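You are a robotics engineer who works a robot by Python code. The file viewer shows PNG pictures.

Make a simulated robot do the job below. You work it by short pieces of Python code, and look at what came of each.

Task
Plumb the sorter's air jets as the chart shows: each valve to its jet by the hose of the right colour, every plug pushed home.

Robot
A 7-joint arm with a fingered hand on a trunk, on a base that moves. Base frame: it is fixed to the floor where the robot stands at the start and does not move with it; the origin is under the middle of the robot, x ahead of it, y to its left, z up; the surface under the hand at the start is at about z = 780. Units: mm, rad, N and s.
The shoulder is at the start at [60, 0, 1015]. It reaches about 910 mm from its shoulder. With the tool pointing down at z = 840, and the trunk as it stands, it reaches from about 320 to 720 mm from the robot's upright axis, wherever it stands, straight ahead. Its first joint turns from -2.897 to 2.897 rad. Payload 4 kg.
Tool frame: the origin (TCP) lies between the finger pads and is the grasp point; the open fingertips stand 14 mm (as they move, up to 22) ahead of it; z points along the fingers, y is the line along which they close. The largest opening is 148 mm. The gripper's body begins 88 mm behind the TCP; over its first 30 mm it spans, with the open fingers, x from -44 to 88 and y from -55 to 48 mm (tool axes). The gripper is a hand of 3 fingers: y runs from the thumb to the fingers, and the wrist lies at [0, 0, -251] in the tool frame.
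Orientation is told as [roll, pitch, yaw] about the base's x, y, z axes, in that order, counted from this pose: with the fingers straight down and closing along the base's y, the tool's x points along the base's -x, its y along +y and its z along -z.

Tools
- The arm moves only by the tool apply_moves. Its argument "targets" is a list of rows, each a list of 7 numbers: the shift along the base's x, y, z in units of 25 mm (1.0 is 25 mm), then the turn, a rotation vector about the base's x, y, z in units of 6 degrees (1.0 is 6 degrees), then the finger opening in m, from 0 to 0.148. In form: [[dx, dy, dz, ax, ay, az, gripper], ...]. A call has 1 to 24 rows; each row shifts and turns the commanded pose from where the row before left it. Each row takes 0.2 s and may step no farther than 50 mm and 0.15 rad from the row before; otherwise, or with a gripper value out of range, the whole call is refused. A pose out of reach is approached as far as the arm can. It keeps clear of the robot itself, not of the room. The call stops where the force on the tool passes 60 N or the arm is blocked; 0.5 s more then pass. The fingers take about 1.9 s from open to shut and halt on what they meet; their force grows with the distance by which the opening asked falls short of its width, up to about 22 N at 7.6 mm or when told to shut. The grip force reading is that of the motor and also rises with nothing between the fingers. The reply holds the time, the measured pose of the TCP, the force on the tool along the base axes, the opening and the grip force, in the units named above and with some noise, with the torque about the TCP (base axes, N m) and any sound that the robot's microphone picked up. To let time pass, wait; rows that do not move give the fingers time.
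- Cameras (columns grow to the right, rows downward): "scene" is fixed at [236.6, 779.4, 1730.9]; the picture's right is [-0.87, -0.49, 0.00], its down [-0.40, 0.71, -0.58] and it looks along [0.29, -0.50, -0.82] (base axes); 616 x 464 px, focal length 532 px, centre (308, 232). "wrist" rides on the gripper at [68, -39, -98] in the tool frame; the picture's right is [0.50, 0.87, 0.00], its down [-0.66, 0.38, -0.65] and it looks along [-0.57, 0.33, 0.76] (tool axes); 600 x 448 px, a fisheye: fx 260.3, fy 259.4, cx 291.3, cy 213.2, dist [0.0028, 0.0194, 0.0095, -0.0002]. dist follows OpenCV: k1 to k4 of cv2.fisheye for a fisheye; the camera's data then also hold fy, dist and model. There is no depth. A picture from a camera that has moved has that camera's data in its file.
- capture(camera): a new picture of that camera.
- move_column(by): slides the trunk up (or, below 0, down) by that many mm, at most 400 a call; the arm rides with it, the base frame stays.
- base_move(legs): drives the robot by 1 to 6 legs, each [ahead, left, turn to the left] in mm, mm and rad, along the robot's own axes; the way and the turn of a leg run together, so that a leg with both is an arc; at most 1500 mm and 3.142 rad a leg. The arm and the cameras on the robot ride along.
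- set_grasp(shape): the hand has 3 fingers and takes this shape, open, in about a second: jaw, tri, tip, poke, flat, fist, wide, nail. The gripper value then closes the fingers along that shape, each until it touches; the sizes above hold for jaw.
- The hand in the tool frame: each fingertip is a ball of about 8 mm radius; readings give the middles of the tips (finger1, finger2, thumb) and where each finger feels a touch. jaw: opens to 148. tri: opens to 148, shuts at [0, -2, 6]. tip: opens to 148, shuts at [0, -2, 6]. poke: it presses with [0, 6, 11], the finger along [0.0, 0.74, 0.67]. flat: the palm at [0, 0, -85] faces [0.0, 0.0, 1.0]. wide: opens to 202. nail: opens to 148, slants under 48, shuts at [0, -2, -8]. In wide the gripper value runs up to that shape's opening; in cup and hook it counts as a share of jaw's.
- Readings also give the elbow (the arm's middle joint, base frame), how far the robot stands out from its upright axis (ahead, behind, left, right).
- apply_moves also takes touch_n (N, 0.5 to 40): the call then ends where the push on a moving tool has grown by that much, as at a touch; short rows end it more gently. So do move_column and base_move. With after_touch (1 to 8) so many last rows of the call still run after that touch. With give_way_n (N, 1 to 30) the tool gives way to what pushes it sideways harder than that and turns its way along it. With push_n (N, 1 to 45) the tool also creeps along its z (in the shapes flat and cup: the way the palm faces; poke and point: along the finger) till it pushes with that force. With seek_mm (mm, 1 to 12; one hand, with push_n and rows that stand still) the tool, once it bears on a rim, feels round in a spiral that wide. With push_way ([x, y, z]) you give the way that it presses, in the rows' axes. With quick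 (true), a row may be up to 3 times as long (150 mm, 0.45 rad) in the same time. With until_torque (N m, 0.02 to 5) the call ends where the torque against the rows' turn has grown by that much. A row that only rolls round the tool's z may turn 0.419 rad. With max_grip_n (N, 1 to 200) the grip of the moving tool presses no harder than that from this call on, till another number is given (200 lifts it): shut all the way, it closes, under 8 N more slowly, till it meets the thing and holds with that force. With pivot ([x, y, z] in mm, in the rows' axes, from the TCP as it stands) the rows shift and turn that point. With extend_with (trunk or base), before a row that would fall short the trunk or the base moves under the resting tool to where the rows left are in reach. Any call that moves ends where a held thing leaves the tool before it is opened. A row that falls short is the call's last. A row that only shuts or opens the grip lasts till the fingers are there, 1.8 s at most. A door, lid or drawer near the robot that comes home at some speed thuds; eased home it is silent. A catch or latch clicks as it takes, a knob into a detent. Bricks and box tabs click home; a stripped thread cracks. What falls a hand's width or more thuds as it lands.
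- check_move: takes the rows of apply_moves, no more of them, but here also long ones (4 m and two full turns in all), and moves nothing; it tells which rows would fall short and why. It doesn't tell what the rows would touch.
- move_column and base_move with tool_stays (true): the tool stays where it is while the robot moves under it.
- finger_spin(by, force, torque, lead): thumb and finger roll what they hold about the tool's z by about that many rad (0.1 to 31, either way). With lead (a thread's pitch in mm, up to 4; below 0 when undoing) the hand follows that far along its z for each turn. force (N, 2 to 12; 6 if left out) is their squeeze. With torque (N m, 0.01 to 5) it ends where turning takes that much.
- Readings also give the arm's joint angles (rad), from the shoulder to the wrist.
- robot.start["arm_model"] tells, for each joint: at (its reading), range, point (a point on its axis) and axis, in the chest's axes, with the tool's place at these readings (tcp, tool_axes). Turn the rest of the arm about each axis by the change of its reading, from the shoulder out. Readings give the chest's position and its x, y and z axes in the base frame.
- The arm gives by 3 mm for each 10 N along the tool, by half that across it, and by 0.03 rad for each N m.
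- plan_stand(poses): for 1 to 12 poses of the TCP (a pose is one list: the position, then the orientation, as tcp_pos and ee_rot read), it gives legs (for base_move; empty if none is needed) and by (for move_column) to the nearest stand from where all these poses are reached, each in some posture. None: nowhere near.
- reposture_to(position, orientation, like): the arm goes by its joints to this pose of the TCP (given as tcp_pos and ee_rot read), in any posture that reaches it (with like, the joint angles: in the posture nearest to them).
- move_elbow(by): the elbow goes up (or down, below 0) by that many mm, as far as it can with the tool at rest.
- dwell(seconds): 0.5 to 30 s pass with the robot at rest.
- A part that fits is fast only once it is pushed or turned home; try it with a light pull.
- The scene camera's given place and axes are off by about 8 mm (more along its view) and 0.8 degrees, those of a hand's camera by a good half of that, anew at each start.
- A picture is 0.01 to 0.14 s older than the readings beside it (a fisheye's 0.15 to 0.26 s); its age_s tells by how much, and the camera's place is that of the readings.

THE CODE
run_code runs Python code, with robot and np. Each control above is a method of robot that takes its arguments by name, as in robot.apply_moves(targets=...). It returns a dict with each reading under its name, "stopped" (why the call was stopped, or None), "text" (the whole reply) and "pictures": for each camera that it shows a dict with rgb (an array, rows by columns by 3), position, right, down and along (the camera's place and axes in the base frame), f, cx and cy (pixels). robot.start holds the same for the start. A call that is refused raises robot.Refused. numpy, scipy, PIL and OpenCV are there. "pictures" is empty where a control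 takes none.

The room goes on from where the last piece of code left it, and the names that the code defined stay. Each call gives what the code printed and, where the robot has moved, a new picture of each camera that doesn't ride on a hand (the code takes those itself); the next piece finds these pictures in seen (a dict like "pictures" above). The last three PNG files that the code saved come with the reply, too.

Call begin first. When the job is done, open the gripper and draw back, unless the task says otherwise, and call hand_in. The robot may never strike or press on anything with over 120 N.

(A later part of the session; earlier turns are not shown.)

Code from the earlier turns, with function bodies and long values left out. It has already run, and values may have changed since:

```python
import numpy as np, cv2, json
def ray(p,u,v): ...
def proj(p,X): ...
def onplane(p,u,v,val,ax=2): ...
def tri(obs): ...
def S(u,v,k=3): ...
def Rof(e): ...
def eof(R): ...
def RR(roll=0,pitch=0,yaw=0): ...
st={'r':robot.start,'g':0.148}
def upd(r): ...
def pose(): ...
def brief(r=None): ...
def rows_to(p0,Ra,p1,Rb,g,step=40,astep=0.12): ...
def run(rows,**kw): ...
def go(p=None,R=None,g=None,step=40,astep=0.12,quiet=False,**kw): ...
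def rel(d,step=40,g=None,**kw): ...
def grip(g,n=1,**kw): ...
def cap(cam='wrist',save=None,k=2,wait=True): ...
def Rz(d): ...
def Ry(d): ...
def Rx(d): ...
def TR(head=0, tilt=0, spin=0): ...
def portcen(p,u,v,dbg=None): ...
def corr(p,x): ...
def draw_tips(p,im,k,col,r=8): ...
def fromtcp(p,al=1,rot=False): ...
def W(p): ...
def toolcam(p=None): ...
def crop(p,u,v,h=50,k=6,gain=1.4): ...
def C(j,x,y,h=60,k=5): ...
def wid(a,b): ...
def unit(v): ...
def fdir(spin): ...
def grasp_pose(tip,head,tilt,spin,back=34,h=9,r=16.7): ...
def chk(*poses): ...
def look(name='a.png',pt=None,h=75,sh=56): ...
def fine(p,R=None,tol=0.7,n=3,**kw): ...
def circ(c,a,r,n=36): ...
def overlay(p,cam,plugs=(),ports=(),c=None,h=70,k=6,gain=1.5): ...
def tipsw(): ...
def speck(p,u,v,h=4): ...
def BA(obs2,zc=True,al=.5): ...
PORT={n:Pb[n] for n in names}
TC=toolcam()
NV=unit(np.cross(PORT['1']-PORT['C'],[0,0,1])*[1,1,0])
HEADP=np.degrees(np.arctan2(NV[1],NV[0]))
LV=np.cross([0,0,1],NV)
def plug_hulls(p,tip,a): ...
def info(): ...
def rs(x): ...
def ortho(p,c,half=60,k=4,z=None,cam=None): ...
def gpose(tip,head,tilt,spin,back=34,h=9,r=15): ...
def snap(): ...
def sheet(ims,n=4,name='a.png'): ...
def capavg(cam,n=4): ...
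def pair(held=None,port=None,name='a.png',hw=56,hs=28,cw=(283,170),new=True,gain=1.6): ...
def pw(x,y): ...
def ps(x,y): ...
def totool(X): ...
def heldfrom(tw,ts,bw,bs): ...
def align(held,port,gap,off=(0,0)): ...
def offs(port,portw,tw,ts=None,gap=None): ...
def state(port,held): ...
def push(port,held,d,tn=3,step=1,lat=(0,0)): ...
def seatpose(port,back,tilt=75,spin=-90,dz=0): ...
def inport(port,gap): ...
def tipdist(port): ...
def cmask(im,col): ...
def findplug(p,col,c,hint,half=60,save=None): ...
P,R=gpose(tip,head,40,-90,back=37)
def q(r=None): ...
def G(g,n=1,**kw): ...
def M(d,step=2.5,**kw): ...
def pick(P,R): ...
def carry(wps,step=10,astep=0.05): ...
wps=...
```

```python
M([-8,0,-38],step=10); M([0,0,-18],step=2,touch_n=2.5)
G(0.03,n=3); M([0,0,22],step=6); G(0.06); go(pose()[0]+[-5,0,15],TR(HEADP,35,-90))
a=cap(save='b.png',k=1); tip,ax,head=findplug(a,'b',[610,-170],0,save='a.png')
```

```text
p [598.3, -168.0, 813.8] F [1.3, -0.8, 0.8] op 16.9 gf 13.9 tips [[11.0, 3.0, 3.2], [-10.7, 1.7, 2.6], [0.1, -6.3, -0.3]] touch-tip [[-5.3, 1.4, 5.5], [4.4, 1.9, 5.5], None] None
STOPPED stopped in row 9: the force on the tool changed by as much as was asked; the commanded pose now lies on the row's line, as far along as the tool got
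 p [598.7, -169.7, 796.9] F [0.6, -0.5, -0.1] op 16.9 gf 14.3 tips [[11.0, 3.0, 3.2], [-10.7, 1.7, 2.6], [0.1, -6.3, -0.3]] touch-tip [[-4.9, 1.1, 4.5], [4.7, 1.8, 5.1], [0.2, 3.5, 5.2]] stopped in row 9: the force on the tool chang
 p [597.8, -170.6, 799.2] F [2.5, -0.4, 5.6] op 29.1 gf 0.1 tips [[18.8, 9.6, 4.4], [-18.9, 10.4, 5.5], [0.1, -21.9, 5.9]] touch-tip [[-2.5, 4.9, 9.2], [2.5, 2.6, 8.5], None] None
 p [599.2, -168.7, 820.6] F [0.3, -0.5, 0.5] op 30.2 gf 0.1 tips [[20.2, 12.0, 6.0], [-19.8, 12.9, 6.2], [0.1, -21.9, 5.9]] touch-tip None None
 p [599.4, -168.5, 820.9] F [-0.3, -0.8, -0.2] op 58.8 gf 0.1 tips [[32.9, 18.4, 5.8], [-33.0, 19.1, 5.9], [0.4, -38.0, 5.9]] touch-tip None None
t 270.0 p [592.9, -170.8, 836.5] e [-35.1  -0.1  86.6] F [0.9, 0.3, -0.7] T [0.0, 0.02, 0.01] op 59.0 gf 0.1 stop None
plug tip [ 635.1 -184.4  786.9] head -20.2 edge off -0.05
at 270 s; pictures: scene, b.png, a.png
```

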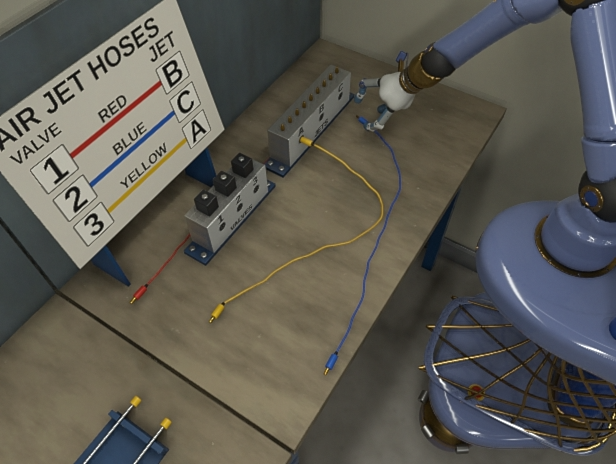

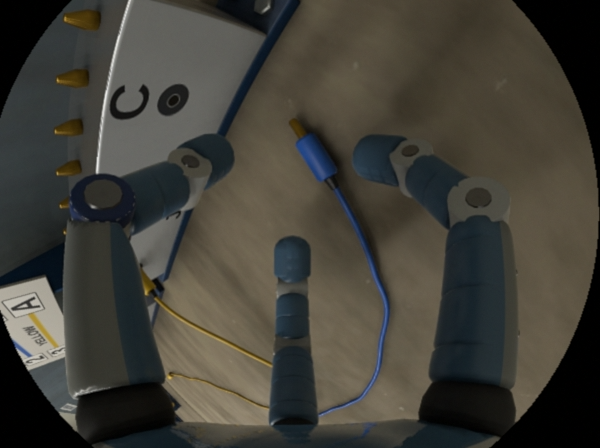

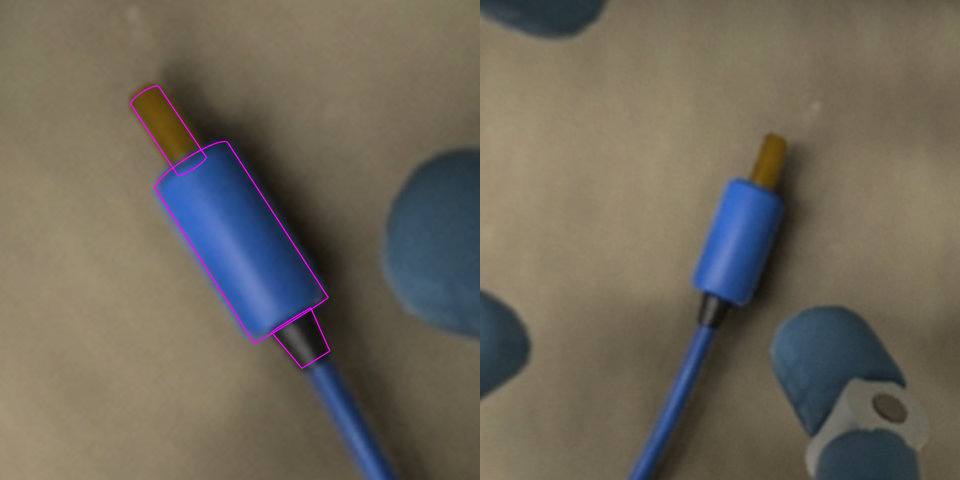

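```python
def pick(P,R,fmax=12):
    ims=[]
    G(0.026,n=2); go(P+[0,0,7],R,step=4,quiet=True); M([0,0,-13],step=1.5,touch_n=2.5)
    G(0.021,n=2); G(0.021,n=3,push_n=7,push_way=[0,0,-1]); ims.append(snap())
    G(0.0,n=1,max_grip_n=3); G(0.0,n=3); ims.append(snap())
    M([0,0,6]); M([0,0,6]); M([0,0,8]); ims.append(snap())
    for f in [5,8,fmax]: G(0.0,n=4,max_grip_n=f)
    ims.append(snap()); sheet(ims)
P,R=gpose(tip,head,40,-90,back=36); chk((P+[0,0,20],R),(P,R))
G(0.034); go(P+[0,0,20],R,step=10); print(P)
pick(P,R)
```

```text
2 rows: every row is in reach
fingertips at the last pose, as now bent (base frame): [[582.0, -199.0, 780.0], [604.0, -137.0, 780.0], [634.0, -183.0, 817.0]]
 p [592.8, -170.3, 836.3] F [0.1, -0.6, 0.0] op 34.2 gf 0.1 tips [[21.4, 11.7, 5.1], [-20.9, 11.0, 4.9], [0.4, -25.0, 5.8]] touch-tip None None
t 273.2 p [602.7, -172.5, 817.2] e [-40.2  -0.1  69.6] F [-0.3, 0.5, -0.3] T [-0.03, 0.0, -0.03] op 34.3 gf 0.0 stop None
[ 603.1 -172.6  798.7]
 p [602.6, -172.5, 817.0] F [0.4, 0.5, 0.4] op 25.0 gf 0.1 tips [[16.6, 8.6, 4.9], [-16.3, 8.4, 5.3], [0.5, -18.8, 5.1]] touch-tip None None
STOPPED stopped in row 6: the force on the tool changed by as much as was asked; the commanded pose now lies on the row's line, as far along as the tool got
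 p [602.7, -173.2, 800.2] F [-0.7, 0.1, 1.6] op 25.6 gf 0.2 tips [[17.7, 10.0, 5.4], [-18.3, 9.9, 6.5], [0.0, -21.2, 6.7]] touch-tip [[-3.7, 4.1, 9.8], [3.8, 3.0, 8.2], None] stopped in row 6: the force on the tool chang
 p [602.9, -173.3, 800.3] F [0.3, -0.7, 1.4] op 19.9 gf 0.1 tips [[16.2, 8.4, 6.2], [-15.2, 9.1, 6.2], [0.3, -18.0, 6.0]] touch-tip [[-3.3, 4.6, 10.0], [1.7, 3.7, 9.8], None] None
 p [602.6, -172.6, 798.8] F [-1.0, -0.9, 4.4] op 21.2 gf 0.1 tips [[15.9, 7.9, 5.0], [-15.4, 8.2, 5.5], [0.3, -18.0, 6.0]] touch-tip [[-3.8, 3.3, 9.2], [3.3, 3.0, 10.0], None] None
 p [602.6, -171.9, 797.3] F [-1.1, 0.3, 2.4] op 8.7 gf 2.7 tips [[12.6, 6.2, 5.1], [-12.7, 6.4, 6.1], [-0.2, -11.2, 5.6]] touch-tip [[-6.0, 0.3, 2.2], [5.8, 0.1, 1.1], [0.4, 4.0, 5.4]] None
 p [602.6, -172.0, 797.4] F [-0.2, 0.9, 1.9] op 8.6 gf 2.9 tips [[12.6, 6.2, 5.1], [-12.7, 6.4, 6.1], [-0.2, -11.2, 5.6]] touch-tip [[-5.4, 0.1, 2.5], [5.9, 0.5, 0.6], [-0.2, 4.4, 5.3]] None
 p [602.8, -173.2, 803.5] F [-0.3, 0.2, 0.1] op 8.5 gf 3.2 tips [[12.6, 6.2, 5.1], [-12.7, 6.4, 6.1], [0.0, -9.4, 4.9]] touch-tip [[-6.2, 0.6, 2.8], [5.4, 1.1, 0.5], [0.1, 4.7, 6.0]] None
 p [603.6, -173.8, 808.0] F [-1.0, 0.3, -0.4] op 8.5 gf 2.7 tips [[12.6, 6.2, 5.1], [-12.7, 6.4, 6.1], [-0.9, -8.7, 4.3]] touch-tip [[-5.8, 1.2, 2.0], [5.1, 1.7, 1.4], [0.8, 5.1, 6.4]] None
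 p [603.3, -173.1, 815.9] F [0.4, 0.6, 0.4] op 9.0 gf 2.3 tips [[12.6, 6.2, 5.1], [-12.7, 6.4, 6.1], [-0.9, -8.7, 4.3]] touch-tip [[-5.8, 0.4, 2.9], [5.2, 0.6, 0.7], [1.4, 4.9, 6.5]] None
 p [603.3, -173.2, 815.8] F [1.0, -0.5, -0.2] op 8.8 gf 4.8 tips [[12.6, 6.2, 5.1], [-12.0, 5.7, 5.8], [0.0, -7.8, 3.6]] touch-tip [[-5.4, -0.7, 2.3], [5.1, 1.6, 1.9], [-0.1, 4.9, 5.2]] None
 p [603.3, -173.2, 815.9] F [0.1, -0.1, -0.8] op 8.4 gf 8.2 tips [[12.7, 5.2, 6.5], [-11.7, 6.1, 5.8], [-0.6, -5.3, 4.2]] touch-tip [[-5.5, 1.2, -0.1], [5.0, 0.7, 1.0], [0.6, 3.6, 4.2]] None
 p [603.3, -173.2, 815.9] F [0.7, -1.1, 0.7] op 7.8 gf 11.4 tips [[10.2, 3.6, 5.1], [-9.8, 2.7, 4.7], [-0.2, -4.3, 2.3]] touch-tip [[-4.1, 1.1, 4.1], [3.7, 1.4, 4.1], None] None
at 289 s; pictures: scene, a.png
```

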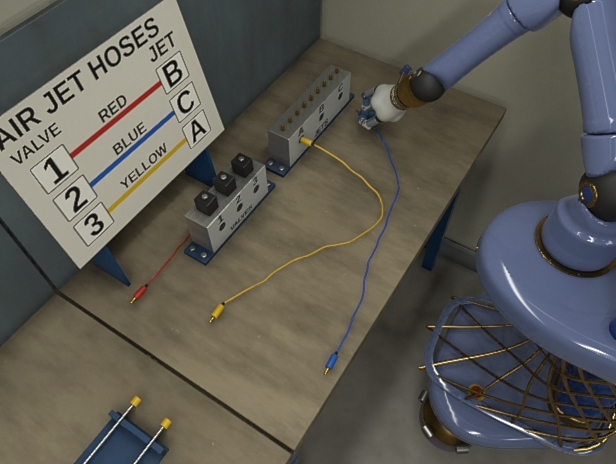

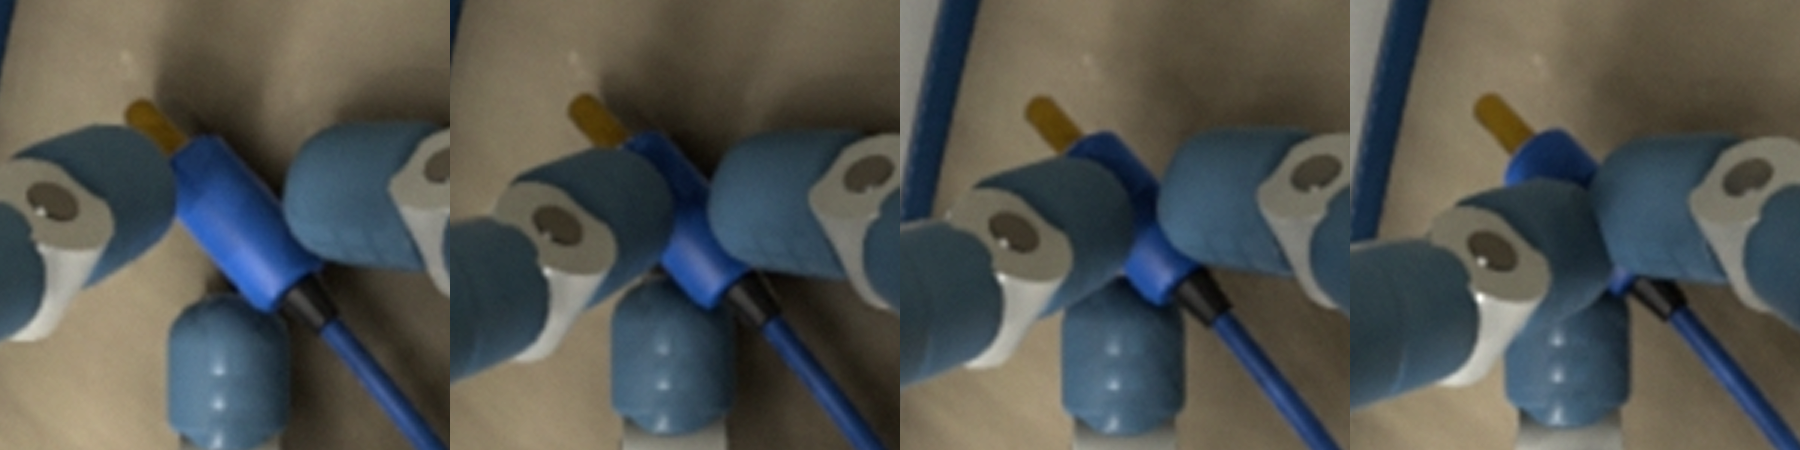

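```python
def putdown():
    M([0,0,-(pose()[0][2]-808)],step=8) if pose()[0][2]>810 else None
    M([0,0,-16],step=2,touch_n=2.0); G(0.022,n=2); M([0,0,4]); G(0.03); M([0,0,20],step=6); G(0.06)
putdown(); go(pose()[0]+[-5,0,12],quiet=True)
a=cap(); tip,ax,head=findplug(a,'b',[612,-175],0,save='b.png')
P,R=gpose(tip,head,40,-90,back=33)
G(0.034); go(P+[0,0,20],R,step=10); print(P)
def pick(P,R,fs=(5,7)):
    ims=[]
    G(0.026,n=2); go(P+[0,0,7],R,step=4,quiet=True); M([0,0,-13],step=1.5,touch_n=2.5)
    G(0.020,n=2); G(0.020,n=6,push_n=7,push_way=[0,0,-1]); ims.append(snap())
    G(0.0,n=1,max_grip_n=3); G(0.0,n=3); ims.append(snap())
    M([0,0,6]); M([0,0,6]); M([0,0,8]); ims.append(snap())
    for f in fs: G(0.0,n=4,max_grip_n=f)
    ims.append(snap()); sheet(ims)
pick(P,R)
```

```text
p [602.9, -172.1, 808.5] F [0.4, -0.1, -0.6] op 7.7 gf 11.8 tips [[10.2, 3.6, 5.1], [-9.8, 2.7, 4.7], [-0.2, -4.3, 2.3]] touch-tip [[-4.3, 0.7, 4.1], [4.0, 1.7, 3.7], None] None
STOPPED stopped in row 7: the force on the tool changed by as much as was asked; the commanded pose now lies on the row's line, as far along as the tool got
 p [603.5, -173.2, 799.7] F [-0.7, 0.0, 1.0] op 7.6 gf 12.7 tips [[10.2, 3.6, 5.1], [-9.8, 2.7, 4.7], [-0.2, -4.3, 2.3]] touch-tip [[-3.3, 1.0, 3.5], [3.8, 0.8, 3.9], None] stopped in row 7: the force on the tool chang
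 p [603.5, -173.1, 799.6] F [-0.1, 0.7, 1.1] op 22.0 gf 0.2 tips [[15.2, 8.8, 6.1], [-17.3, 10.0, 5.8], [0.6, -19.2, 6.2]] touch-tip [[-2.4, 4.4, 8.6], [4.1, 3.6, 8.9], None] None
 p [603.7, -173.0, 803.7] F [0.0, 0.2, -0.2] op 22.0 gf 0.0 tips [[15.2, 8.8, 6.1], [-17.3, 10.0, 5.8], [0.6, -19.2, 6.2]] touch-tip None None
 p [603.8, -173.0, 803.7] F [-0.1, 0.4, -0.3] op 29.2 gf 0.0 tips [[18.2, 11.9, 6.0], [-20.3, 12.0, 5.7], [-0.3, -22.8, 5.6]] touch-tip None None
 p [602.9, -171.6, 823.7] F [-0.2, 0.2, 0.7] op 29.4 gf 0.1 tips [[18.2, 11.9, 6.0], [-20.3, 12.0, 5.7], [-0.3, -22.8, 5.6]] touch-tip None None
 p [603.0, -171.6, 823.6] F [0.2, 0.8, 0.0] op 59.3 gf 0.0 tips [[33.2, 19.4, 5.3], [-32.8, 18.9, 6.4], [-0.3, -37.9, 6.0]] touch-tip None None
plug tip [ 638.9 -189.5  786.9] head -25.8 edge off -0.41
 p [599.1, -171.9, 835.3] F [-0.2, -0.3, 0.9] op 34.0 gf 0.0 tips [[22.6, 13.4, 4.9], [-21.7, 12.0, 5.8], [-0.2, -25.1, 6.0]] touch-tip None None
t 299.6 p [609.5, -177.2, 817.7] e [-39.7   0.2  64.4] F [0.8, -0.2, 0.3] T [-0.01, -0.03, 0.02] op 33.0 gf 0.0 stop None
[ 610.9 -175.9  798.7]
 p [609.4, -177.1, 818.0] F [0.3, 0.1, -0.8] op 25.2 gf 0.0 tips [[17.0, 10.7, 5.5], [-17.1, 10.5, 5.1], [0.6, -19.5, 6.3]] touch-tip None None
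STOPPED stopped in row 8: the force on the tool changed by as much as was asked; the commanded pose now lies on the row's line, as far along as the tool got
 p [610.2, -175.5, 800.4] F [0.2, -0.7, 2.3] op 24.7 gf 0.1 tips [[17.8, 10.1, 6.0], [-18.3, 10.0, 5.7], [-0.5, -20.7, 6.3]] touch-tip [[-3.5, 3.7, 9.2], [4.7, 2.8, 9.6], None] stopped in row 8: the force on the tool chang
 p [610.2, -175.1, 799.7] F [0.4, 0.2, -0.7] op 20.1 gf 0.0 tips [[15.8, 8.8, 6.2], [-16.4, 9.3, 6.0], [-0.3, -18.0, 6.9]] touch-tip None None
 p [610.8, -175.0, 797.7] F [-0.6, 1.8, 8.2] op 20.2 gf 0.1 tips [[15.2, 6.7, 5.3], [-14.6, 6.7, 5.3], [-0.3, -18.0, 6.9]] touch-tip [[-3.8, 2.9, 8.2], [2.3, 2.9, 8.1], None] None
 p [611.0, -175.5, 796.8] F [-0.5, 1.3, 4.8] op 12.4 gf 3.1 tips [[12.4, 4.5, 5.0], [-13.6, 5.3, 5.1], [0.0, -11.6, 4.8]] touch-tip [[-4.9, 1.4, 2.7], [6.2, 0.8, 1.8], [1.0, 3.8, 5.0]] None
 p [610.9, -175.4, 796.8] F [0.1, 0.4, 4.8] op 12.3 gf 2.9 tips [[11.7, 4.6, 6.3], [-13.6, 5.3, 5.1], [0.0, -11.6, 4.8]] touch-tip [[-4.6, 2.0, 3.0], [6.0, 1.5, 1.8], [0.4, 3.0, 4.9]] None
 p [610.3, -174.8, 802.1] F [0.4, 0.1, -0.1] op 11.1 gf 3.0 tips [[12.4, 5.7, 6.3], [-12.9, 6.0, 6.3], [-0.4, -10.7, 5.2]] touch-tip [[-7.3, 0.6, 0.9], [6.0, 1.1, 1.0], [0.9, 5.1, 4.9]] None
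 p [610.8, -175.5, 808.0] F [0.1, -0.2, -0.4] op 11.0 gf 3.1 tips [[12.4, 5.7, 6.3], [-12.9, 6.0, 6.3], [-0.4, -10.7, 5.2]] touch-tip [[-5.9, 0.2, 1.6], [6.1, 1.3, 0.8], [1.2, 4.9, 5.4]] None
 p [611.6, -174.7, 815.6] F [0.6, -0.6, -0.3] op 11.0 gf 2.9 tips [[12.4, 5.7, 6.3], [-12.9, 6.0, 6.3], [-0.4, -10.7, 5.2]] touch-tip [[-6.4, 0.8, 0.8], [5.9, 1.5, 0.8], [0.4, 4.4, 4.4]] None
 p [611.7, -174.9, 815.7] F [0.0, 0.0, -1.5] op 10.7 gf 5.2 tips [[12.1, 5.1, 6.8], [-12.5, 4.7, 6.0], [1.1, -9.9, 4.3]] touch-tip [[-6.1, -0.5, -1.5], [5.9, 0.8, 1.1], [-1.2, 4.5, 5.3]] None
 p [611.7, -174.9, 815.7] F [1.0, -0.3, -1.2] op 10.7 gf 6.8 tips [[12.1, 5.1, 6.8], [-12.5, 4.9, 5.8], [-0.2, -9.2, 3.0]] touch-tip [[-6.5, -0.3, -0.9], [5.1, 1.0, 1.6], [0.3, 5.4, 5.5]] None
at 315 s; pictures: scene, b.png, a.png
```

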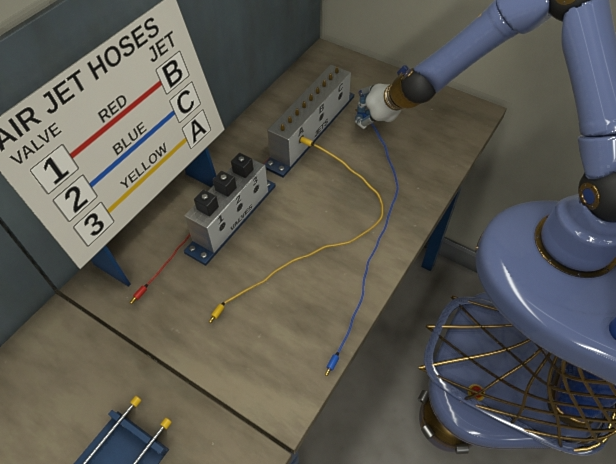

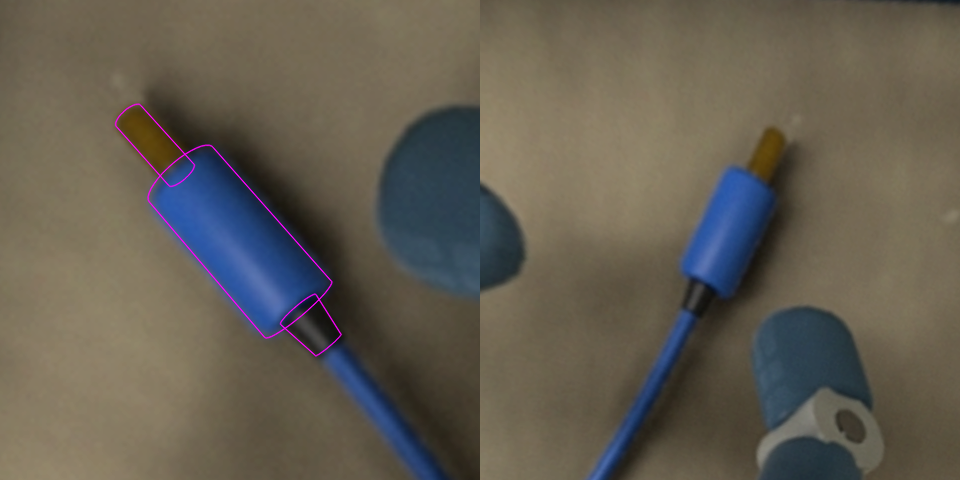

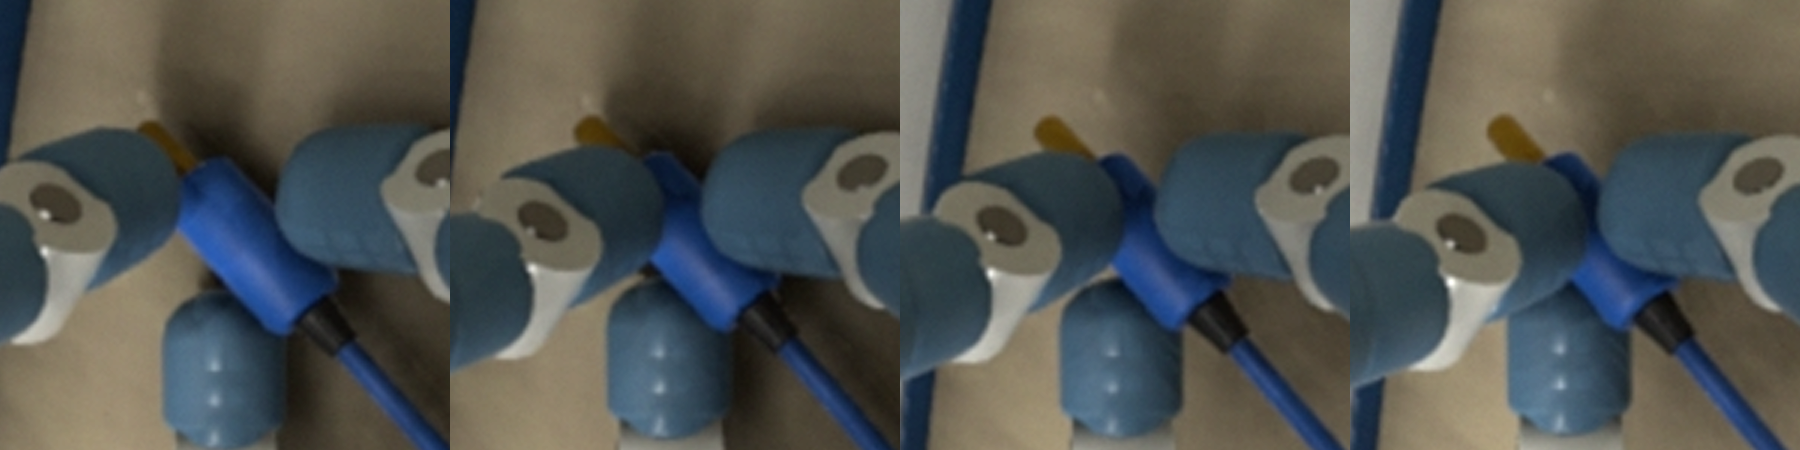

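```python
ok=carry([(PORT['C']-NV*58+[0,0,10],TR(HEADP,42,-90))],step=6,astep=0.04); print(st['r']['joint angles'])
pair(None,'C',cw=(285,170),hw=64)
```

```text
p [620.4, -171.7, 853.1] F [0.0, -0.6, -0.2] op 11.4 gf 7.4 tips [[12.1, 4.4, 5.9], [-13.2, 5.0, 6.0], [-0.2, -9.5, 4.3]] touch-tip [[-7.0, 1.2, -0.1], [5.8, 0.5, -0.1], [-0.1, 6.1, 4.8]] None
[0.93, 0.672, 0.675, 1.976, -2.323, 0.134, -1.304]
at 318 s; pictures: scene, a.png
```

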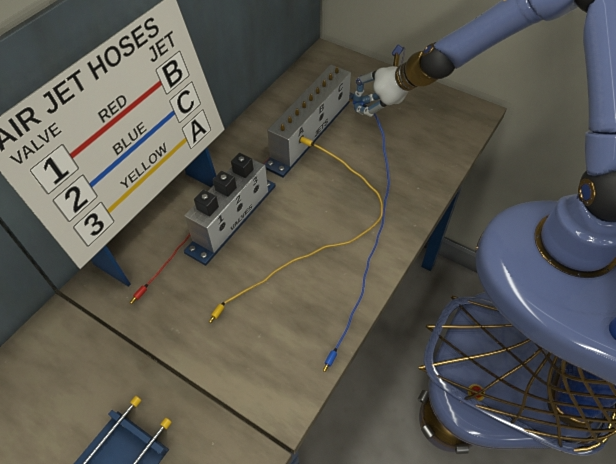

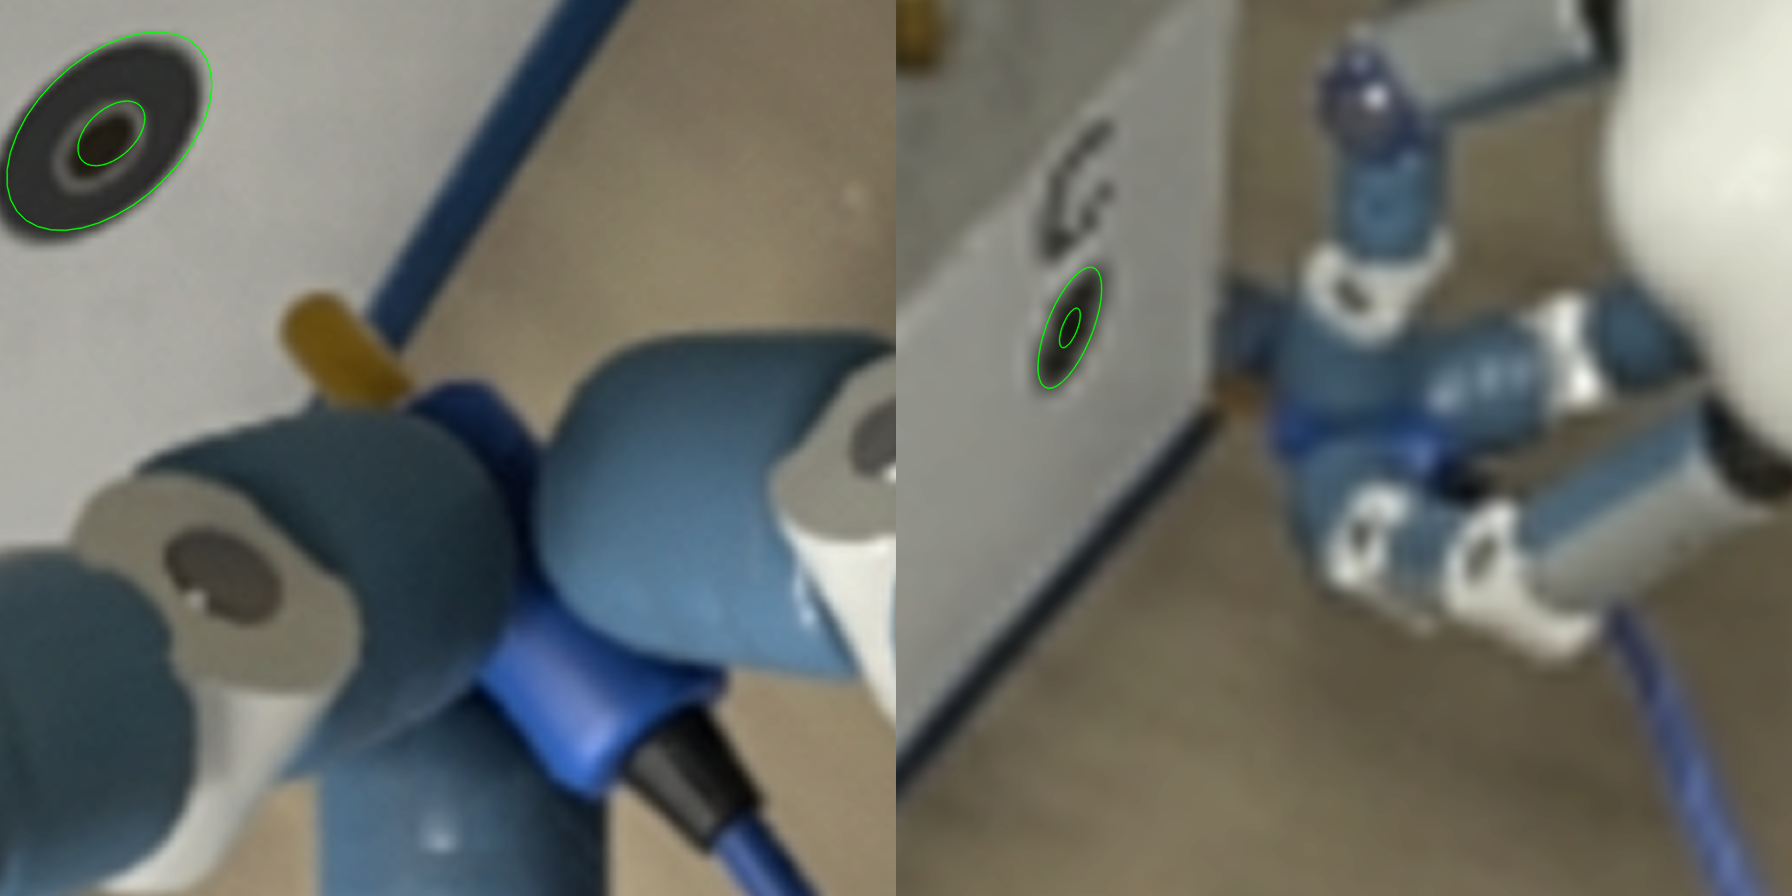

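```python
held=heldfrom((303,312),(1218,385),(738,828),(1482,497))
def planefit(tw,bw,x0=None):
    T=np.array(st['r']['fingertips']); x0=(T[0,0]+T[1,0])/2 if x0 is None else x0
    t_=onplane(TC,*pw(*tw)[1:],x0,0); b_=onplane(TC,*pw(*bw)[1:],x0,0); a=unit(t_-b_)
    print('plane: tip',t_,'boot',b_,'len %.1f'%np.linalg.norm(t_-b_),'angle from tool z %.1f'%np.degrees(np.arccos(a[2]))); return t_,a
h2=planefit((303,312),(738,828))
```

```text
tip [ 653.2 -175.3  842.3] [array([1. , 0.7]), array([-0.2, -0.2])] boot [ 604.7 -170.1  843.5] [array([-0.1, -0.1]), array([ 0., -0.])] len 48.75631865606907
tool tip [  1.4 -17.2  30. ] boot [-0.7 18.  -3.7] axis [0.044, -0.721, 0.691] head -6.0 elev -1.4
plane: tip [  0.2 -17.4  32.7] boot [ 0.2 17.2 -4.9] len 51.2 angle from tool z 42.7
at 318 s; pictures: none, as the robot has not moved
```

```python
P,R=align(held,'C',16); go(P,R,step=4,astep=0.03)
P,R=align(held,'C',7); go(P,R,step=2,touch_n=3); q(); state('C',held)
pair(held,'C',cw=(285,170),hw=64)
```

```text
t 319.1 p [627.5, -172.1, 852.0] e [-43.7  -0.1  89.2] F [-0.2, 0.5, 0.4] T [0.01, -0.01, -0.03] op 10.3 gf 6.8 stop None
t 320.8 p [641.4, -174.6, 851.3] e [-43.7  -0.1  89.2] F [0.2, -0.3, -0.6] T [0.01, 0.01, -0.02] op 10.0 gf 6.6 stop None
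 p [641.4, -174.6, 851.3] F [0.2, -0.3, -0.6] op 10.0 gf 6.6 tips [[12.1, 4.4, 5.9], [-12.0, 4.8, 5.9], [-0.2, -7.8, 3.1]] touch-tip [[-6.3, 1.1, -0.5], [5.1, 1.4, 0.1], [0.2, 3.5, 4.7]] None
tip(in,left,up) [-4.2 -1.3 -0.9] F [ 0.2 -0.3 -0.6] op 10.0 touch [[5.8, 5.5, 5.4], [-6.9, 6.2, 6.0], [0.0, -4.3, 7.8]] | None []
at 321 s; pictures: scene, a.png
```

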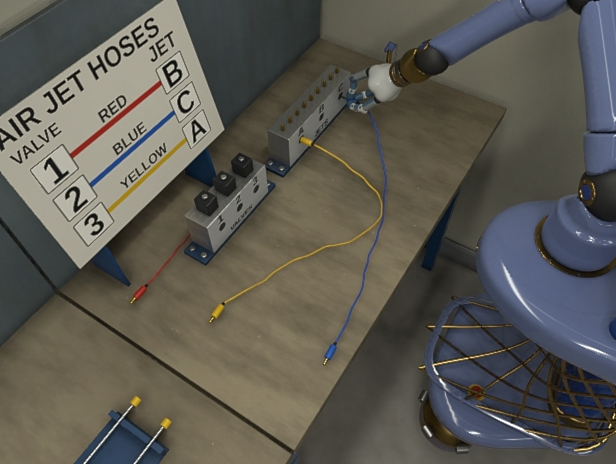

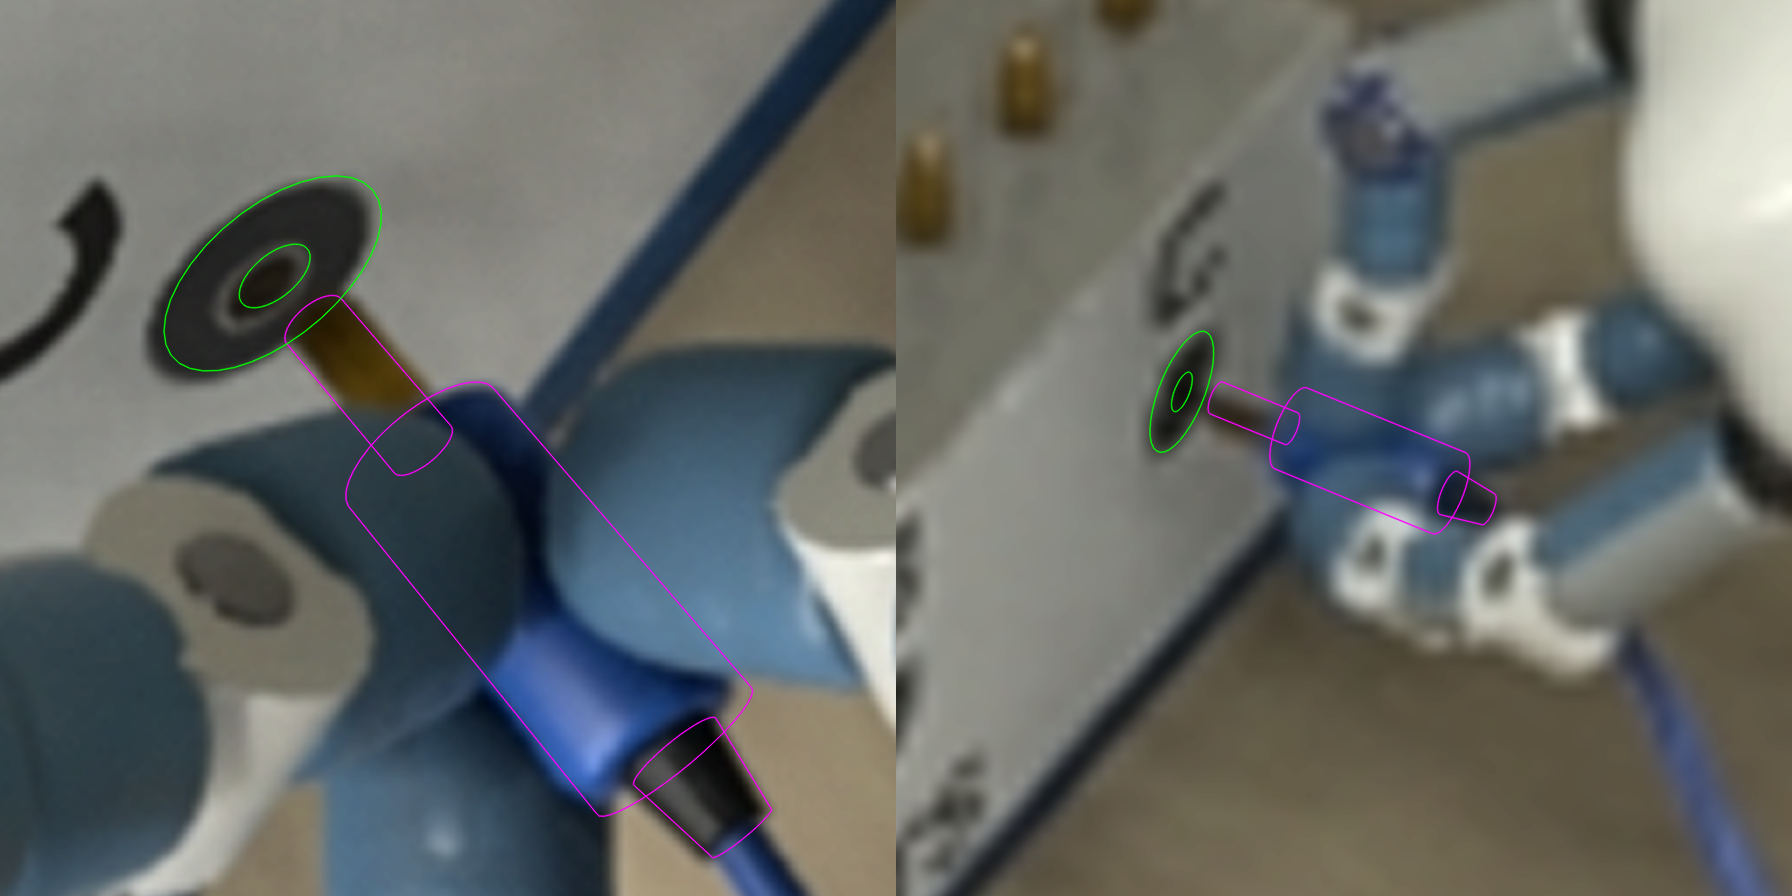

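```python
o=offs('C',(260,282),(318,315),(1212,405))
rel(-LV*o[1]+[0,0,-o[2]]+NV*(-o[0]-3.5),step=2,touch_n=3)
pair(held,'C',cw=(285,170),hw=64)
```

```text
res [array([-0.2, -0.1]), array([0., 0.])]
cam shift [-0.3 -0.8 -0.8] tip rel port (in,left,up) [-5.03, -1.17, -1.28]
t 322.3 p [641.6, -173.2, 853.6] e [-43.8  -0.1  89.2] F [-0.4, 0.6, -0.9] T [-0.01, 0.01, -0.01] op 10.5 gf 6.8 stop None
at 323 s; pictures: scene, a.png
```

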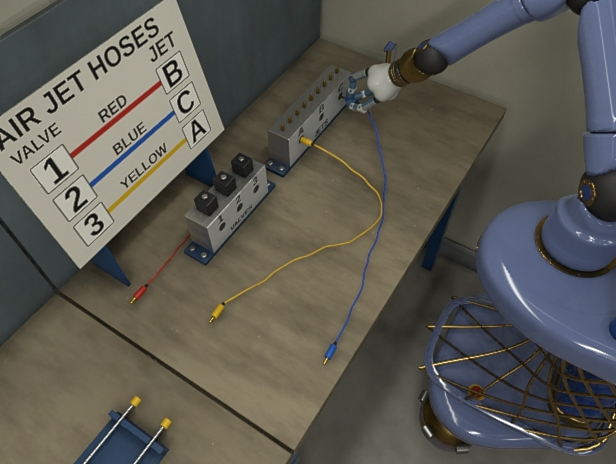

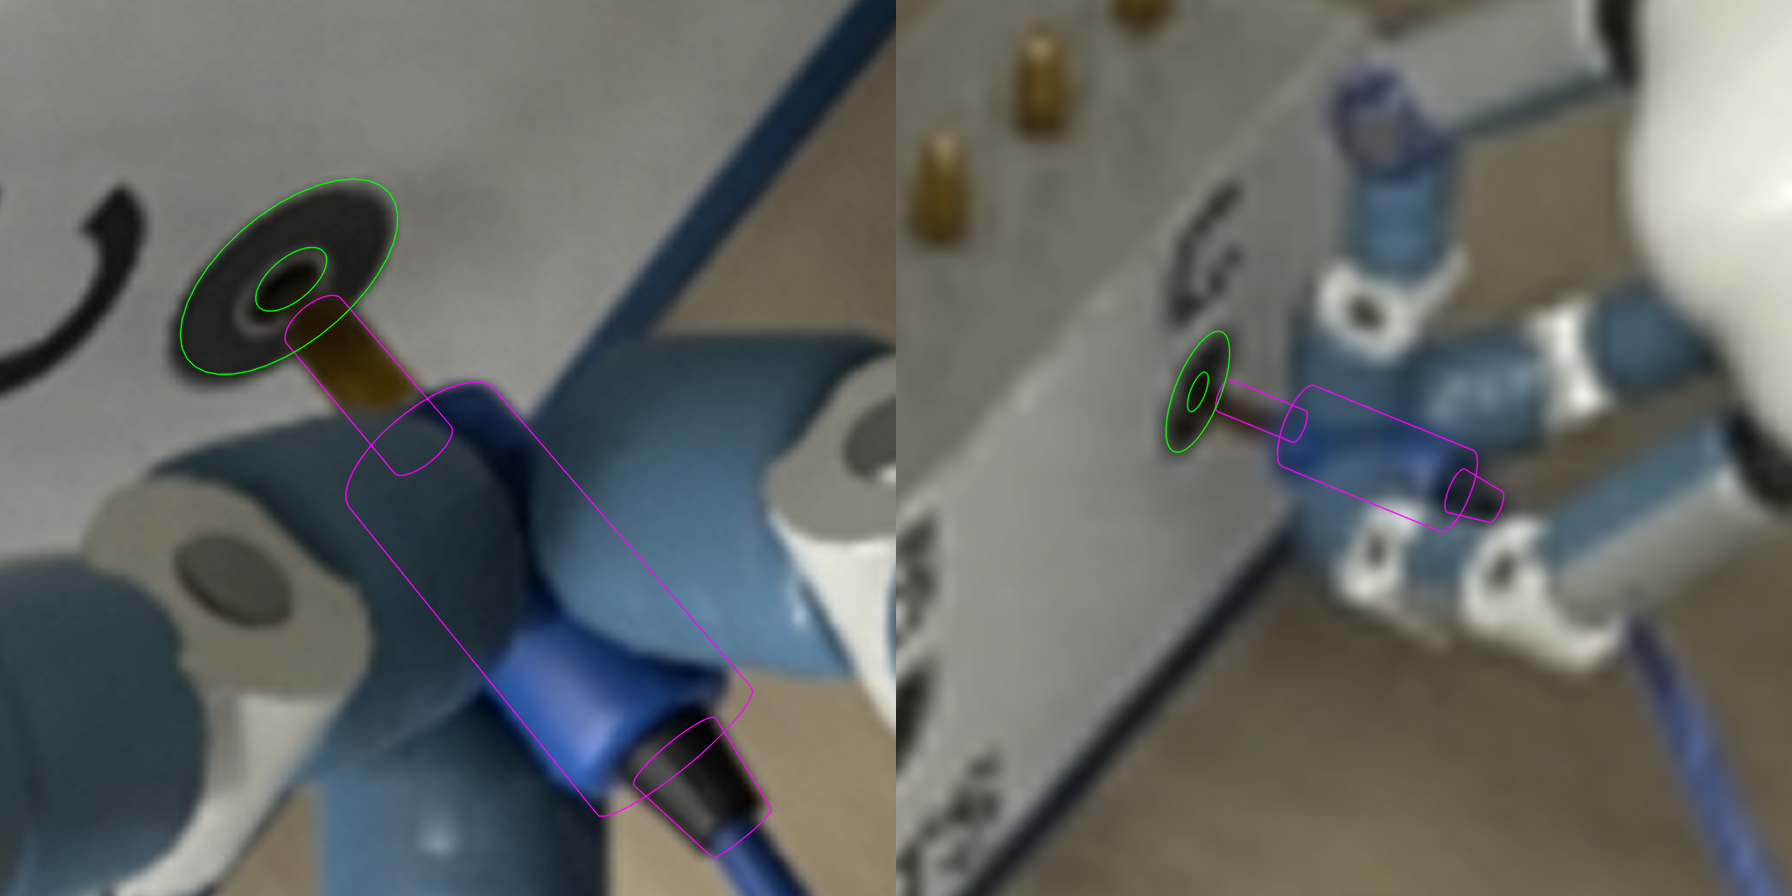

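```python
o=offs('C',(281,285),(312,316),(1219,403))
r=push('C',held,8,tn=2.5,lat=(-o[1]*.7,-o[2]*.7)); q()
pair(held,'C',cw=(285,170),hw=64,gain=2.2); state('C',held)
```

```text
res [array([0.2, 0.2]), array([-0. , -0.1])]
cam shift [-0.2 -0.7 -0.5] tip rel port (in,left,up) [-3.77, -0.08, -0.41]
STOPPED stopped in row 6: the force on the tool changed by as much as was asked; the commanded pose now lies on the row's line, as far along as the tool got
tip(in,left,up) [-0.9  0.3 -0.4] F [-0.6  0.5  0.4] op 9.7 touch [[6.2, 6.3, 7.0], [-7.0, 6.2, 7.1], [0.3, -1.4, 8.0]] | stopped in row 6: the force on the tool changed by as much as was asked; the commanded pose now lies on the row's line, as far along as the tool got []
 p [644.8, -173.2, 851.8] F [-0.6, 0.5, 0.4] op 9.7 gf 7.1 tips [[10.6, 5.3, 5.8], [-13.0, 4.8, 6.2], [0.2, -7.0, 3.2]] touch-tip [[-4.4, 1.0, 1.2], [6.0, 1.4, 0.9], [0.1, 5.6, 4.8]] stopped in row 6: the force on the tool chang
tip(in,left,up) [-0.9  0.3 -0.4] F [-0.4  0.3 -0.4] op 9.7 touch [[5.9, 5.5, 6.6], [-7.0, 6.6, 6.8], [-0.2, -2.8, 8.4]] | None []
at 325 s; pictures: scene, a.png
```

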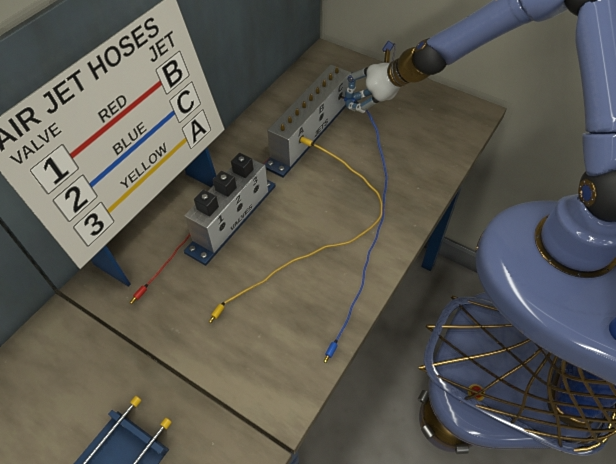

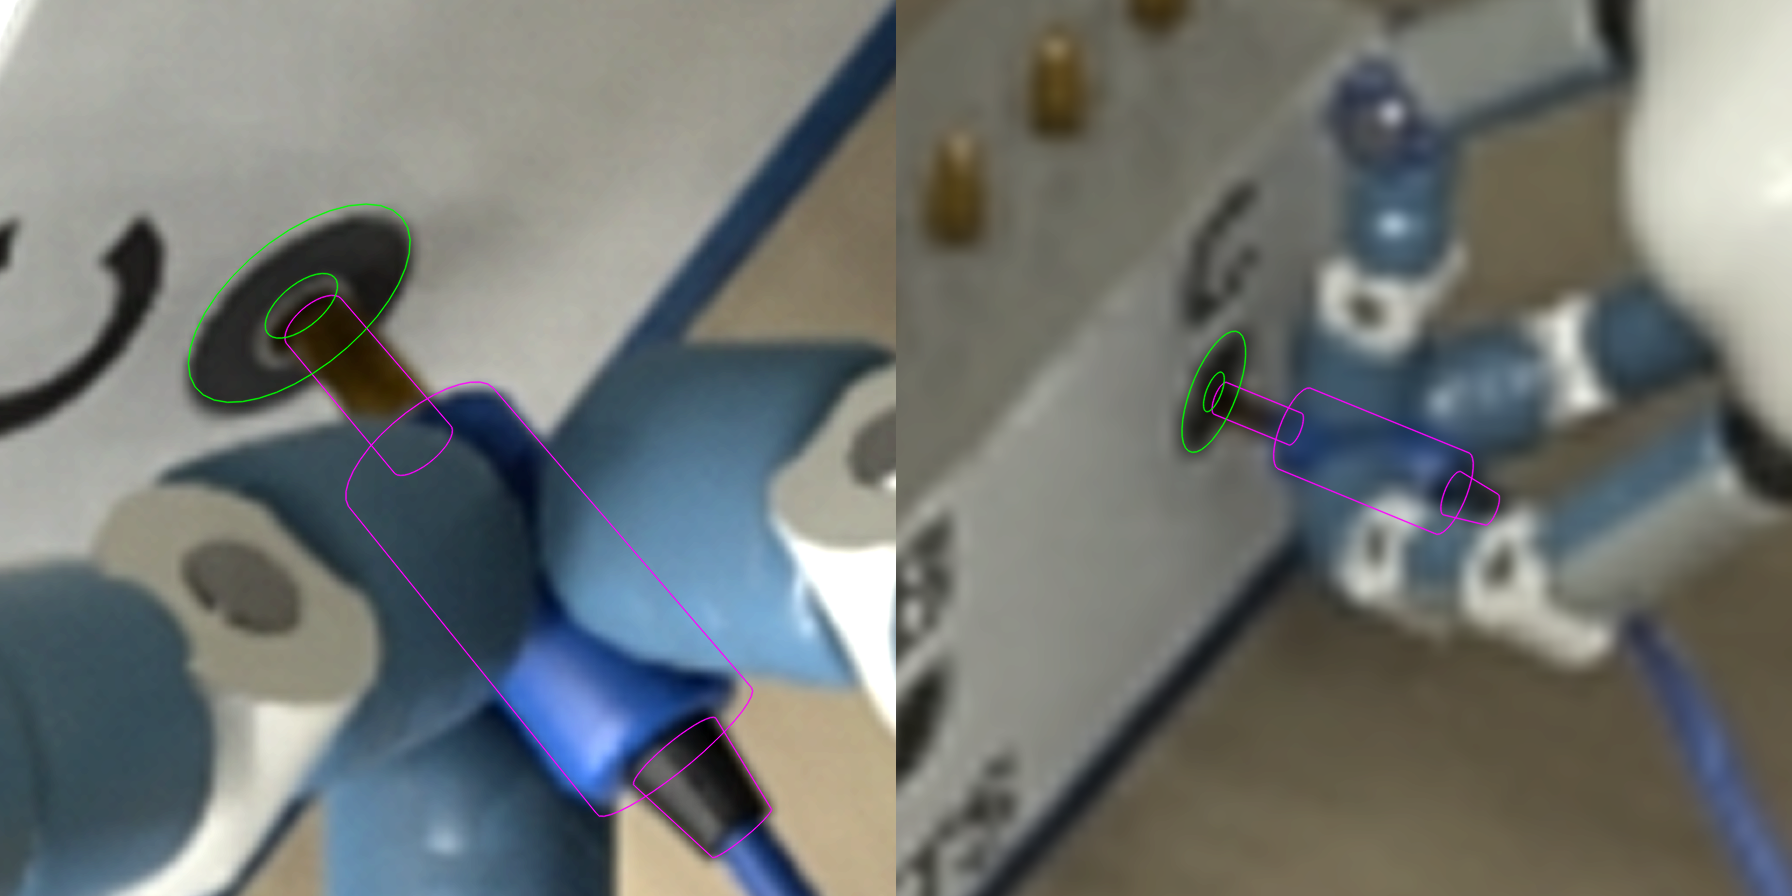

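```python
o=offs('C',(296,316),(317,322),gap=0.5)
r=push('C',held,-0.5,tn=5,lat=(-o[1]*.8,-o[2]))
r=push('C',held,6,tn=3); q()
pair(held,'C',cw=(285,170),hw=64,gain=2.2); state('C',held)
```

```text
cam shift [ 0.3 -0.8 -0.3] tip rel port (in,left,up) [-0.5, 0.24, -2.06]
tip(in,left,up) [-1.1 -1.3  2.3] F [-0.2  0.3  1. ] op 9.7 touch [[5.7, 5.6, 6.9], [-7.2, 6.0, 7.7], [-0.4, -2.2, 7.8]] | None []
STOPPED stopped in row 6: the force on the tool changed by as much as was asked; the commanded pose now lies on the row's line, as far along as the tool got
tip(in,left,up) [3.1 0.3 3.4] F [-0.8 -0.1  0.1] op 9.7 touch [[5.5, 7.1, 7.2], [-6.8, 7.0, 6.7], [-0.6, -1.0, 8.6]] | stopped in row 6: the force on the tool changed by as much as was asked; the commanded pose now lies on the row's line, as far along as the tool got []
 p [648.8, -173.4, 855.6] F [-0.8, -0.1, 0.1] op 9.7 gf 7.0 tips [[11.6, 6.4, 6.3], [-12.3, 6.2, 6.3], [0.3, -5.5, 3.2]] touch-tip [[-6.1, 0.7, 0.9], [5.5, 0.8, 0.4], [-0.9, 4.5, 5.4]] stopped in row 6: the force on the tool chang
tip(in,left,up) [3.1 0.2 3.3] F [ 0.  -0.2  0. ] op 10.2 touch [[5.7, 7.9, 6.7], [-6.8, 7.4, 7.2], [0.2, -0.8, 7.6]] | None []
at 329 s; pictures: scene, a.png
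```

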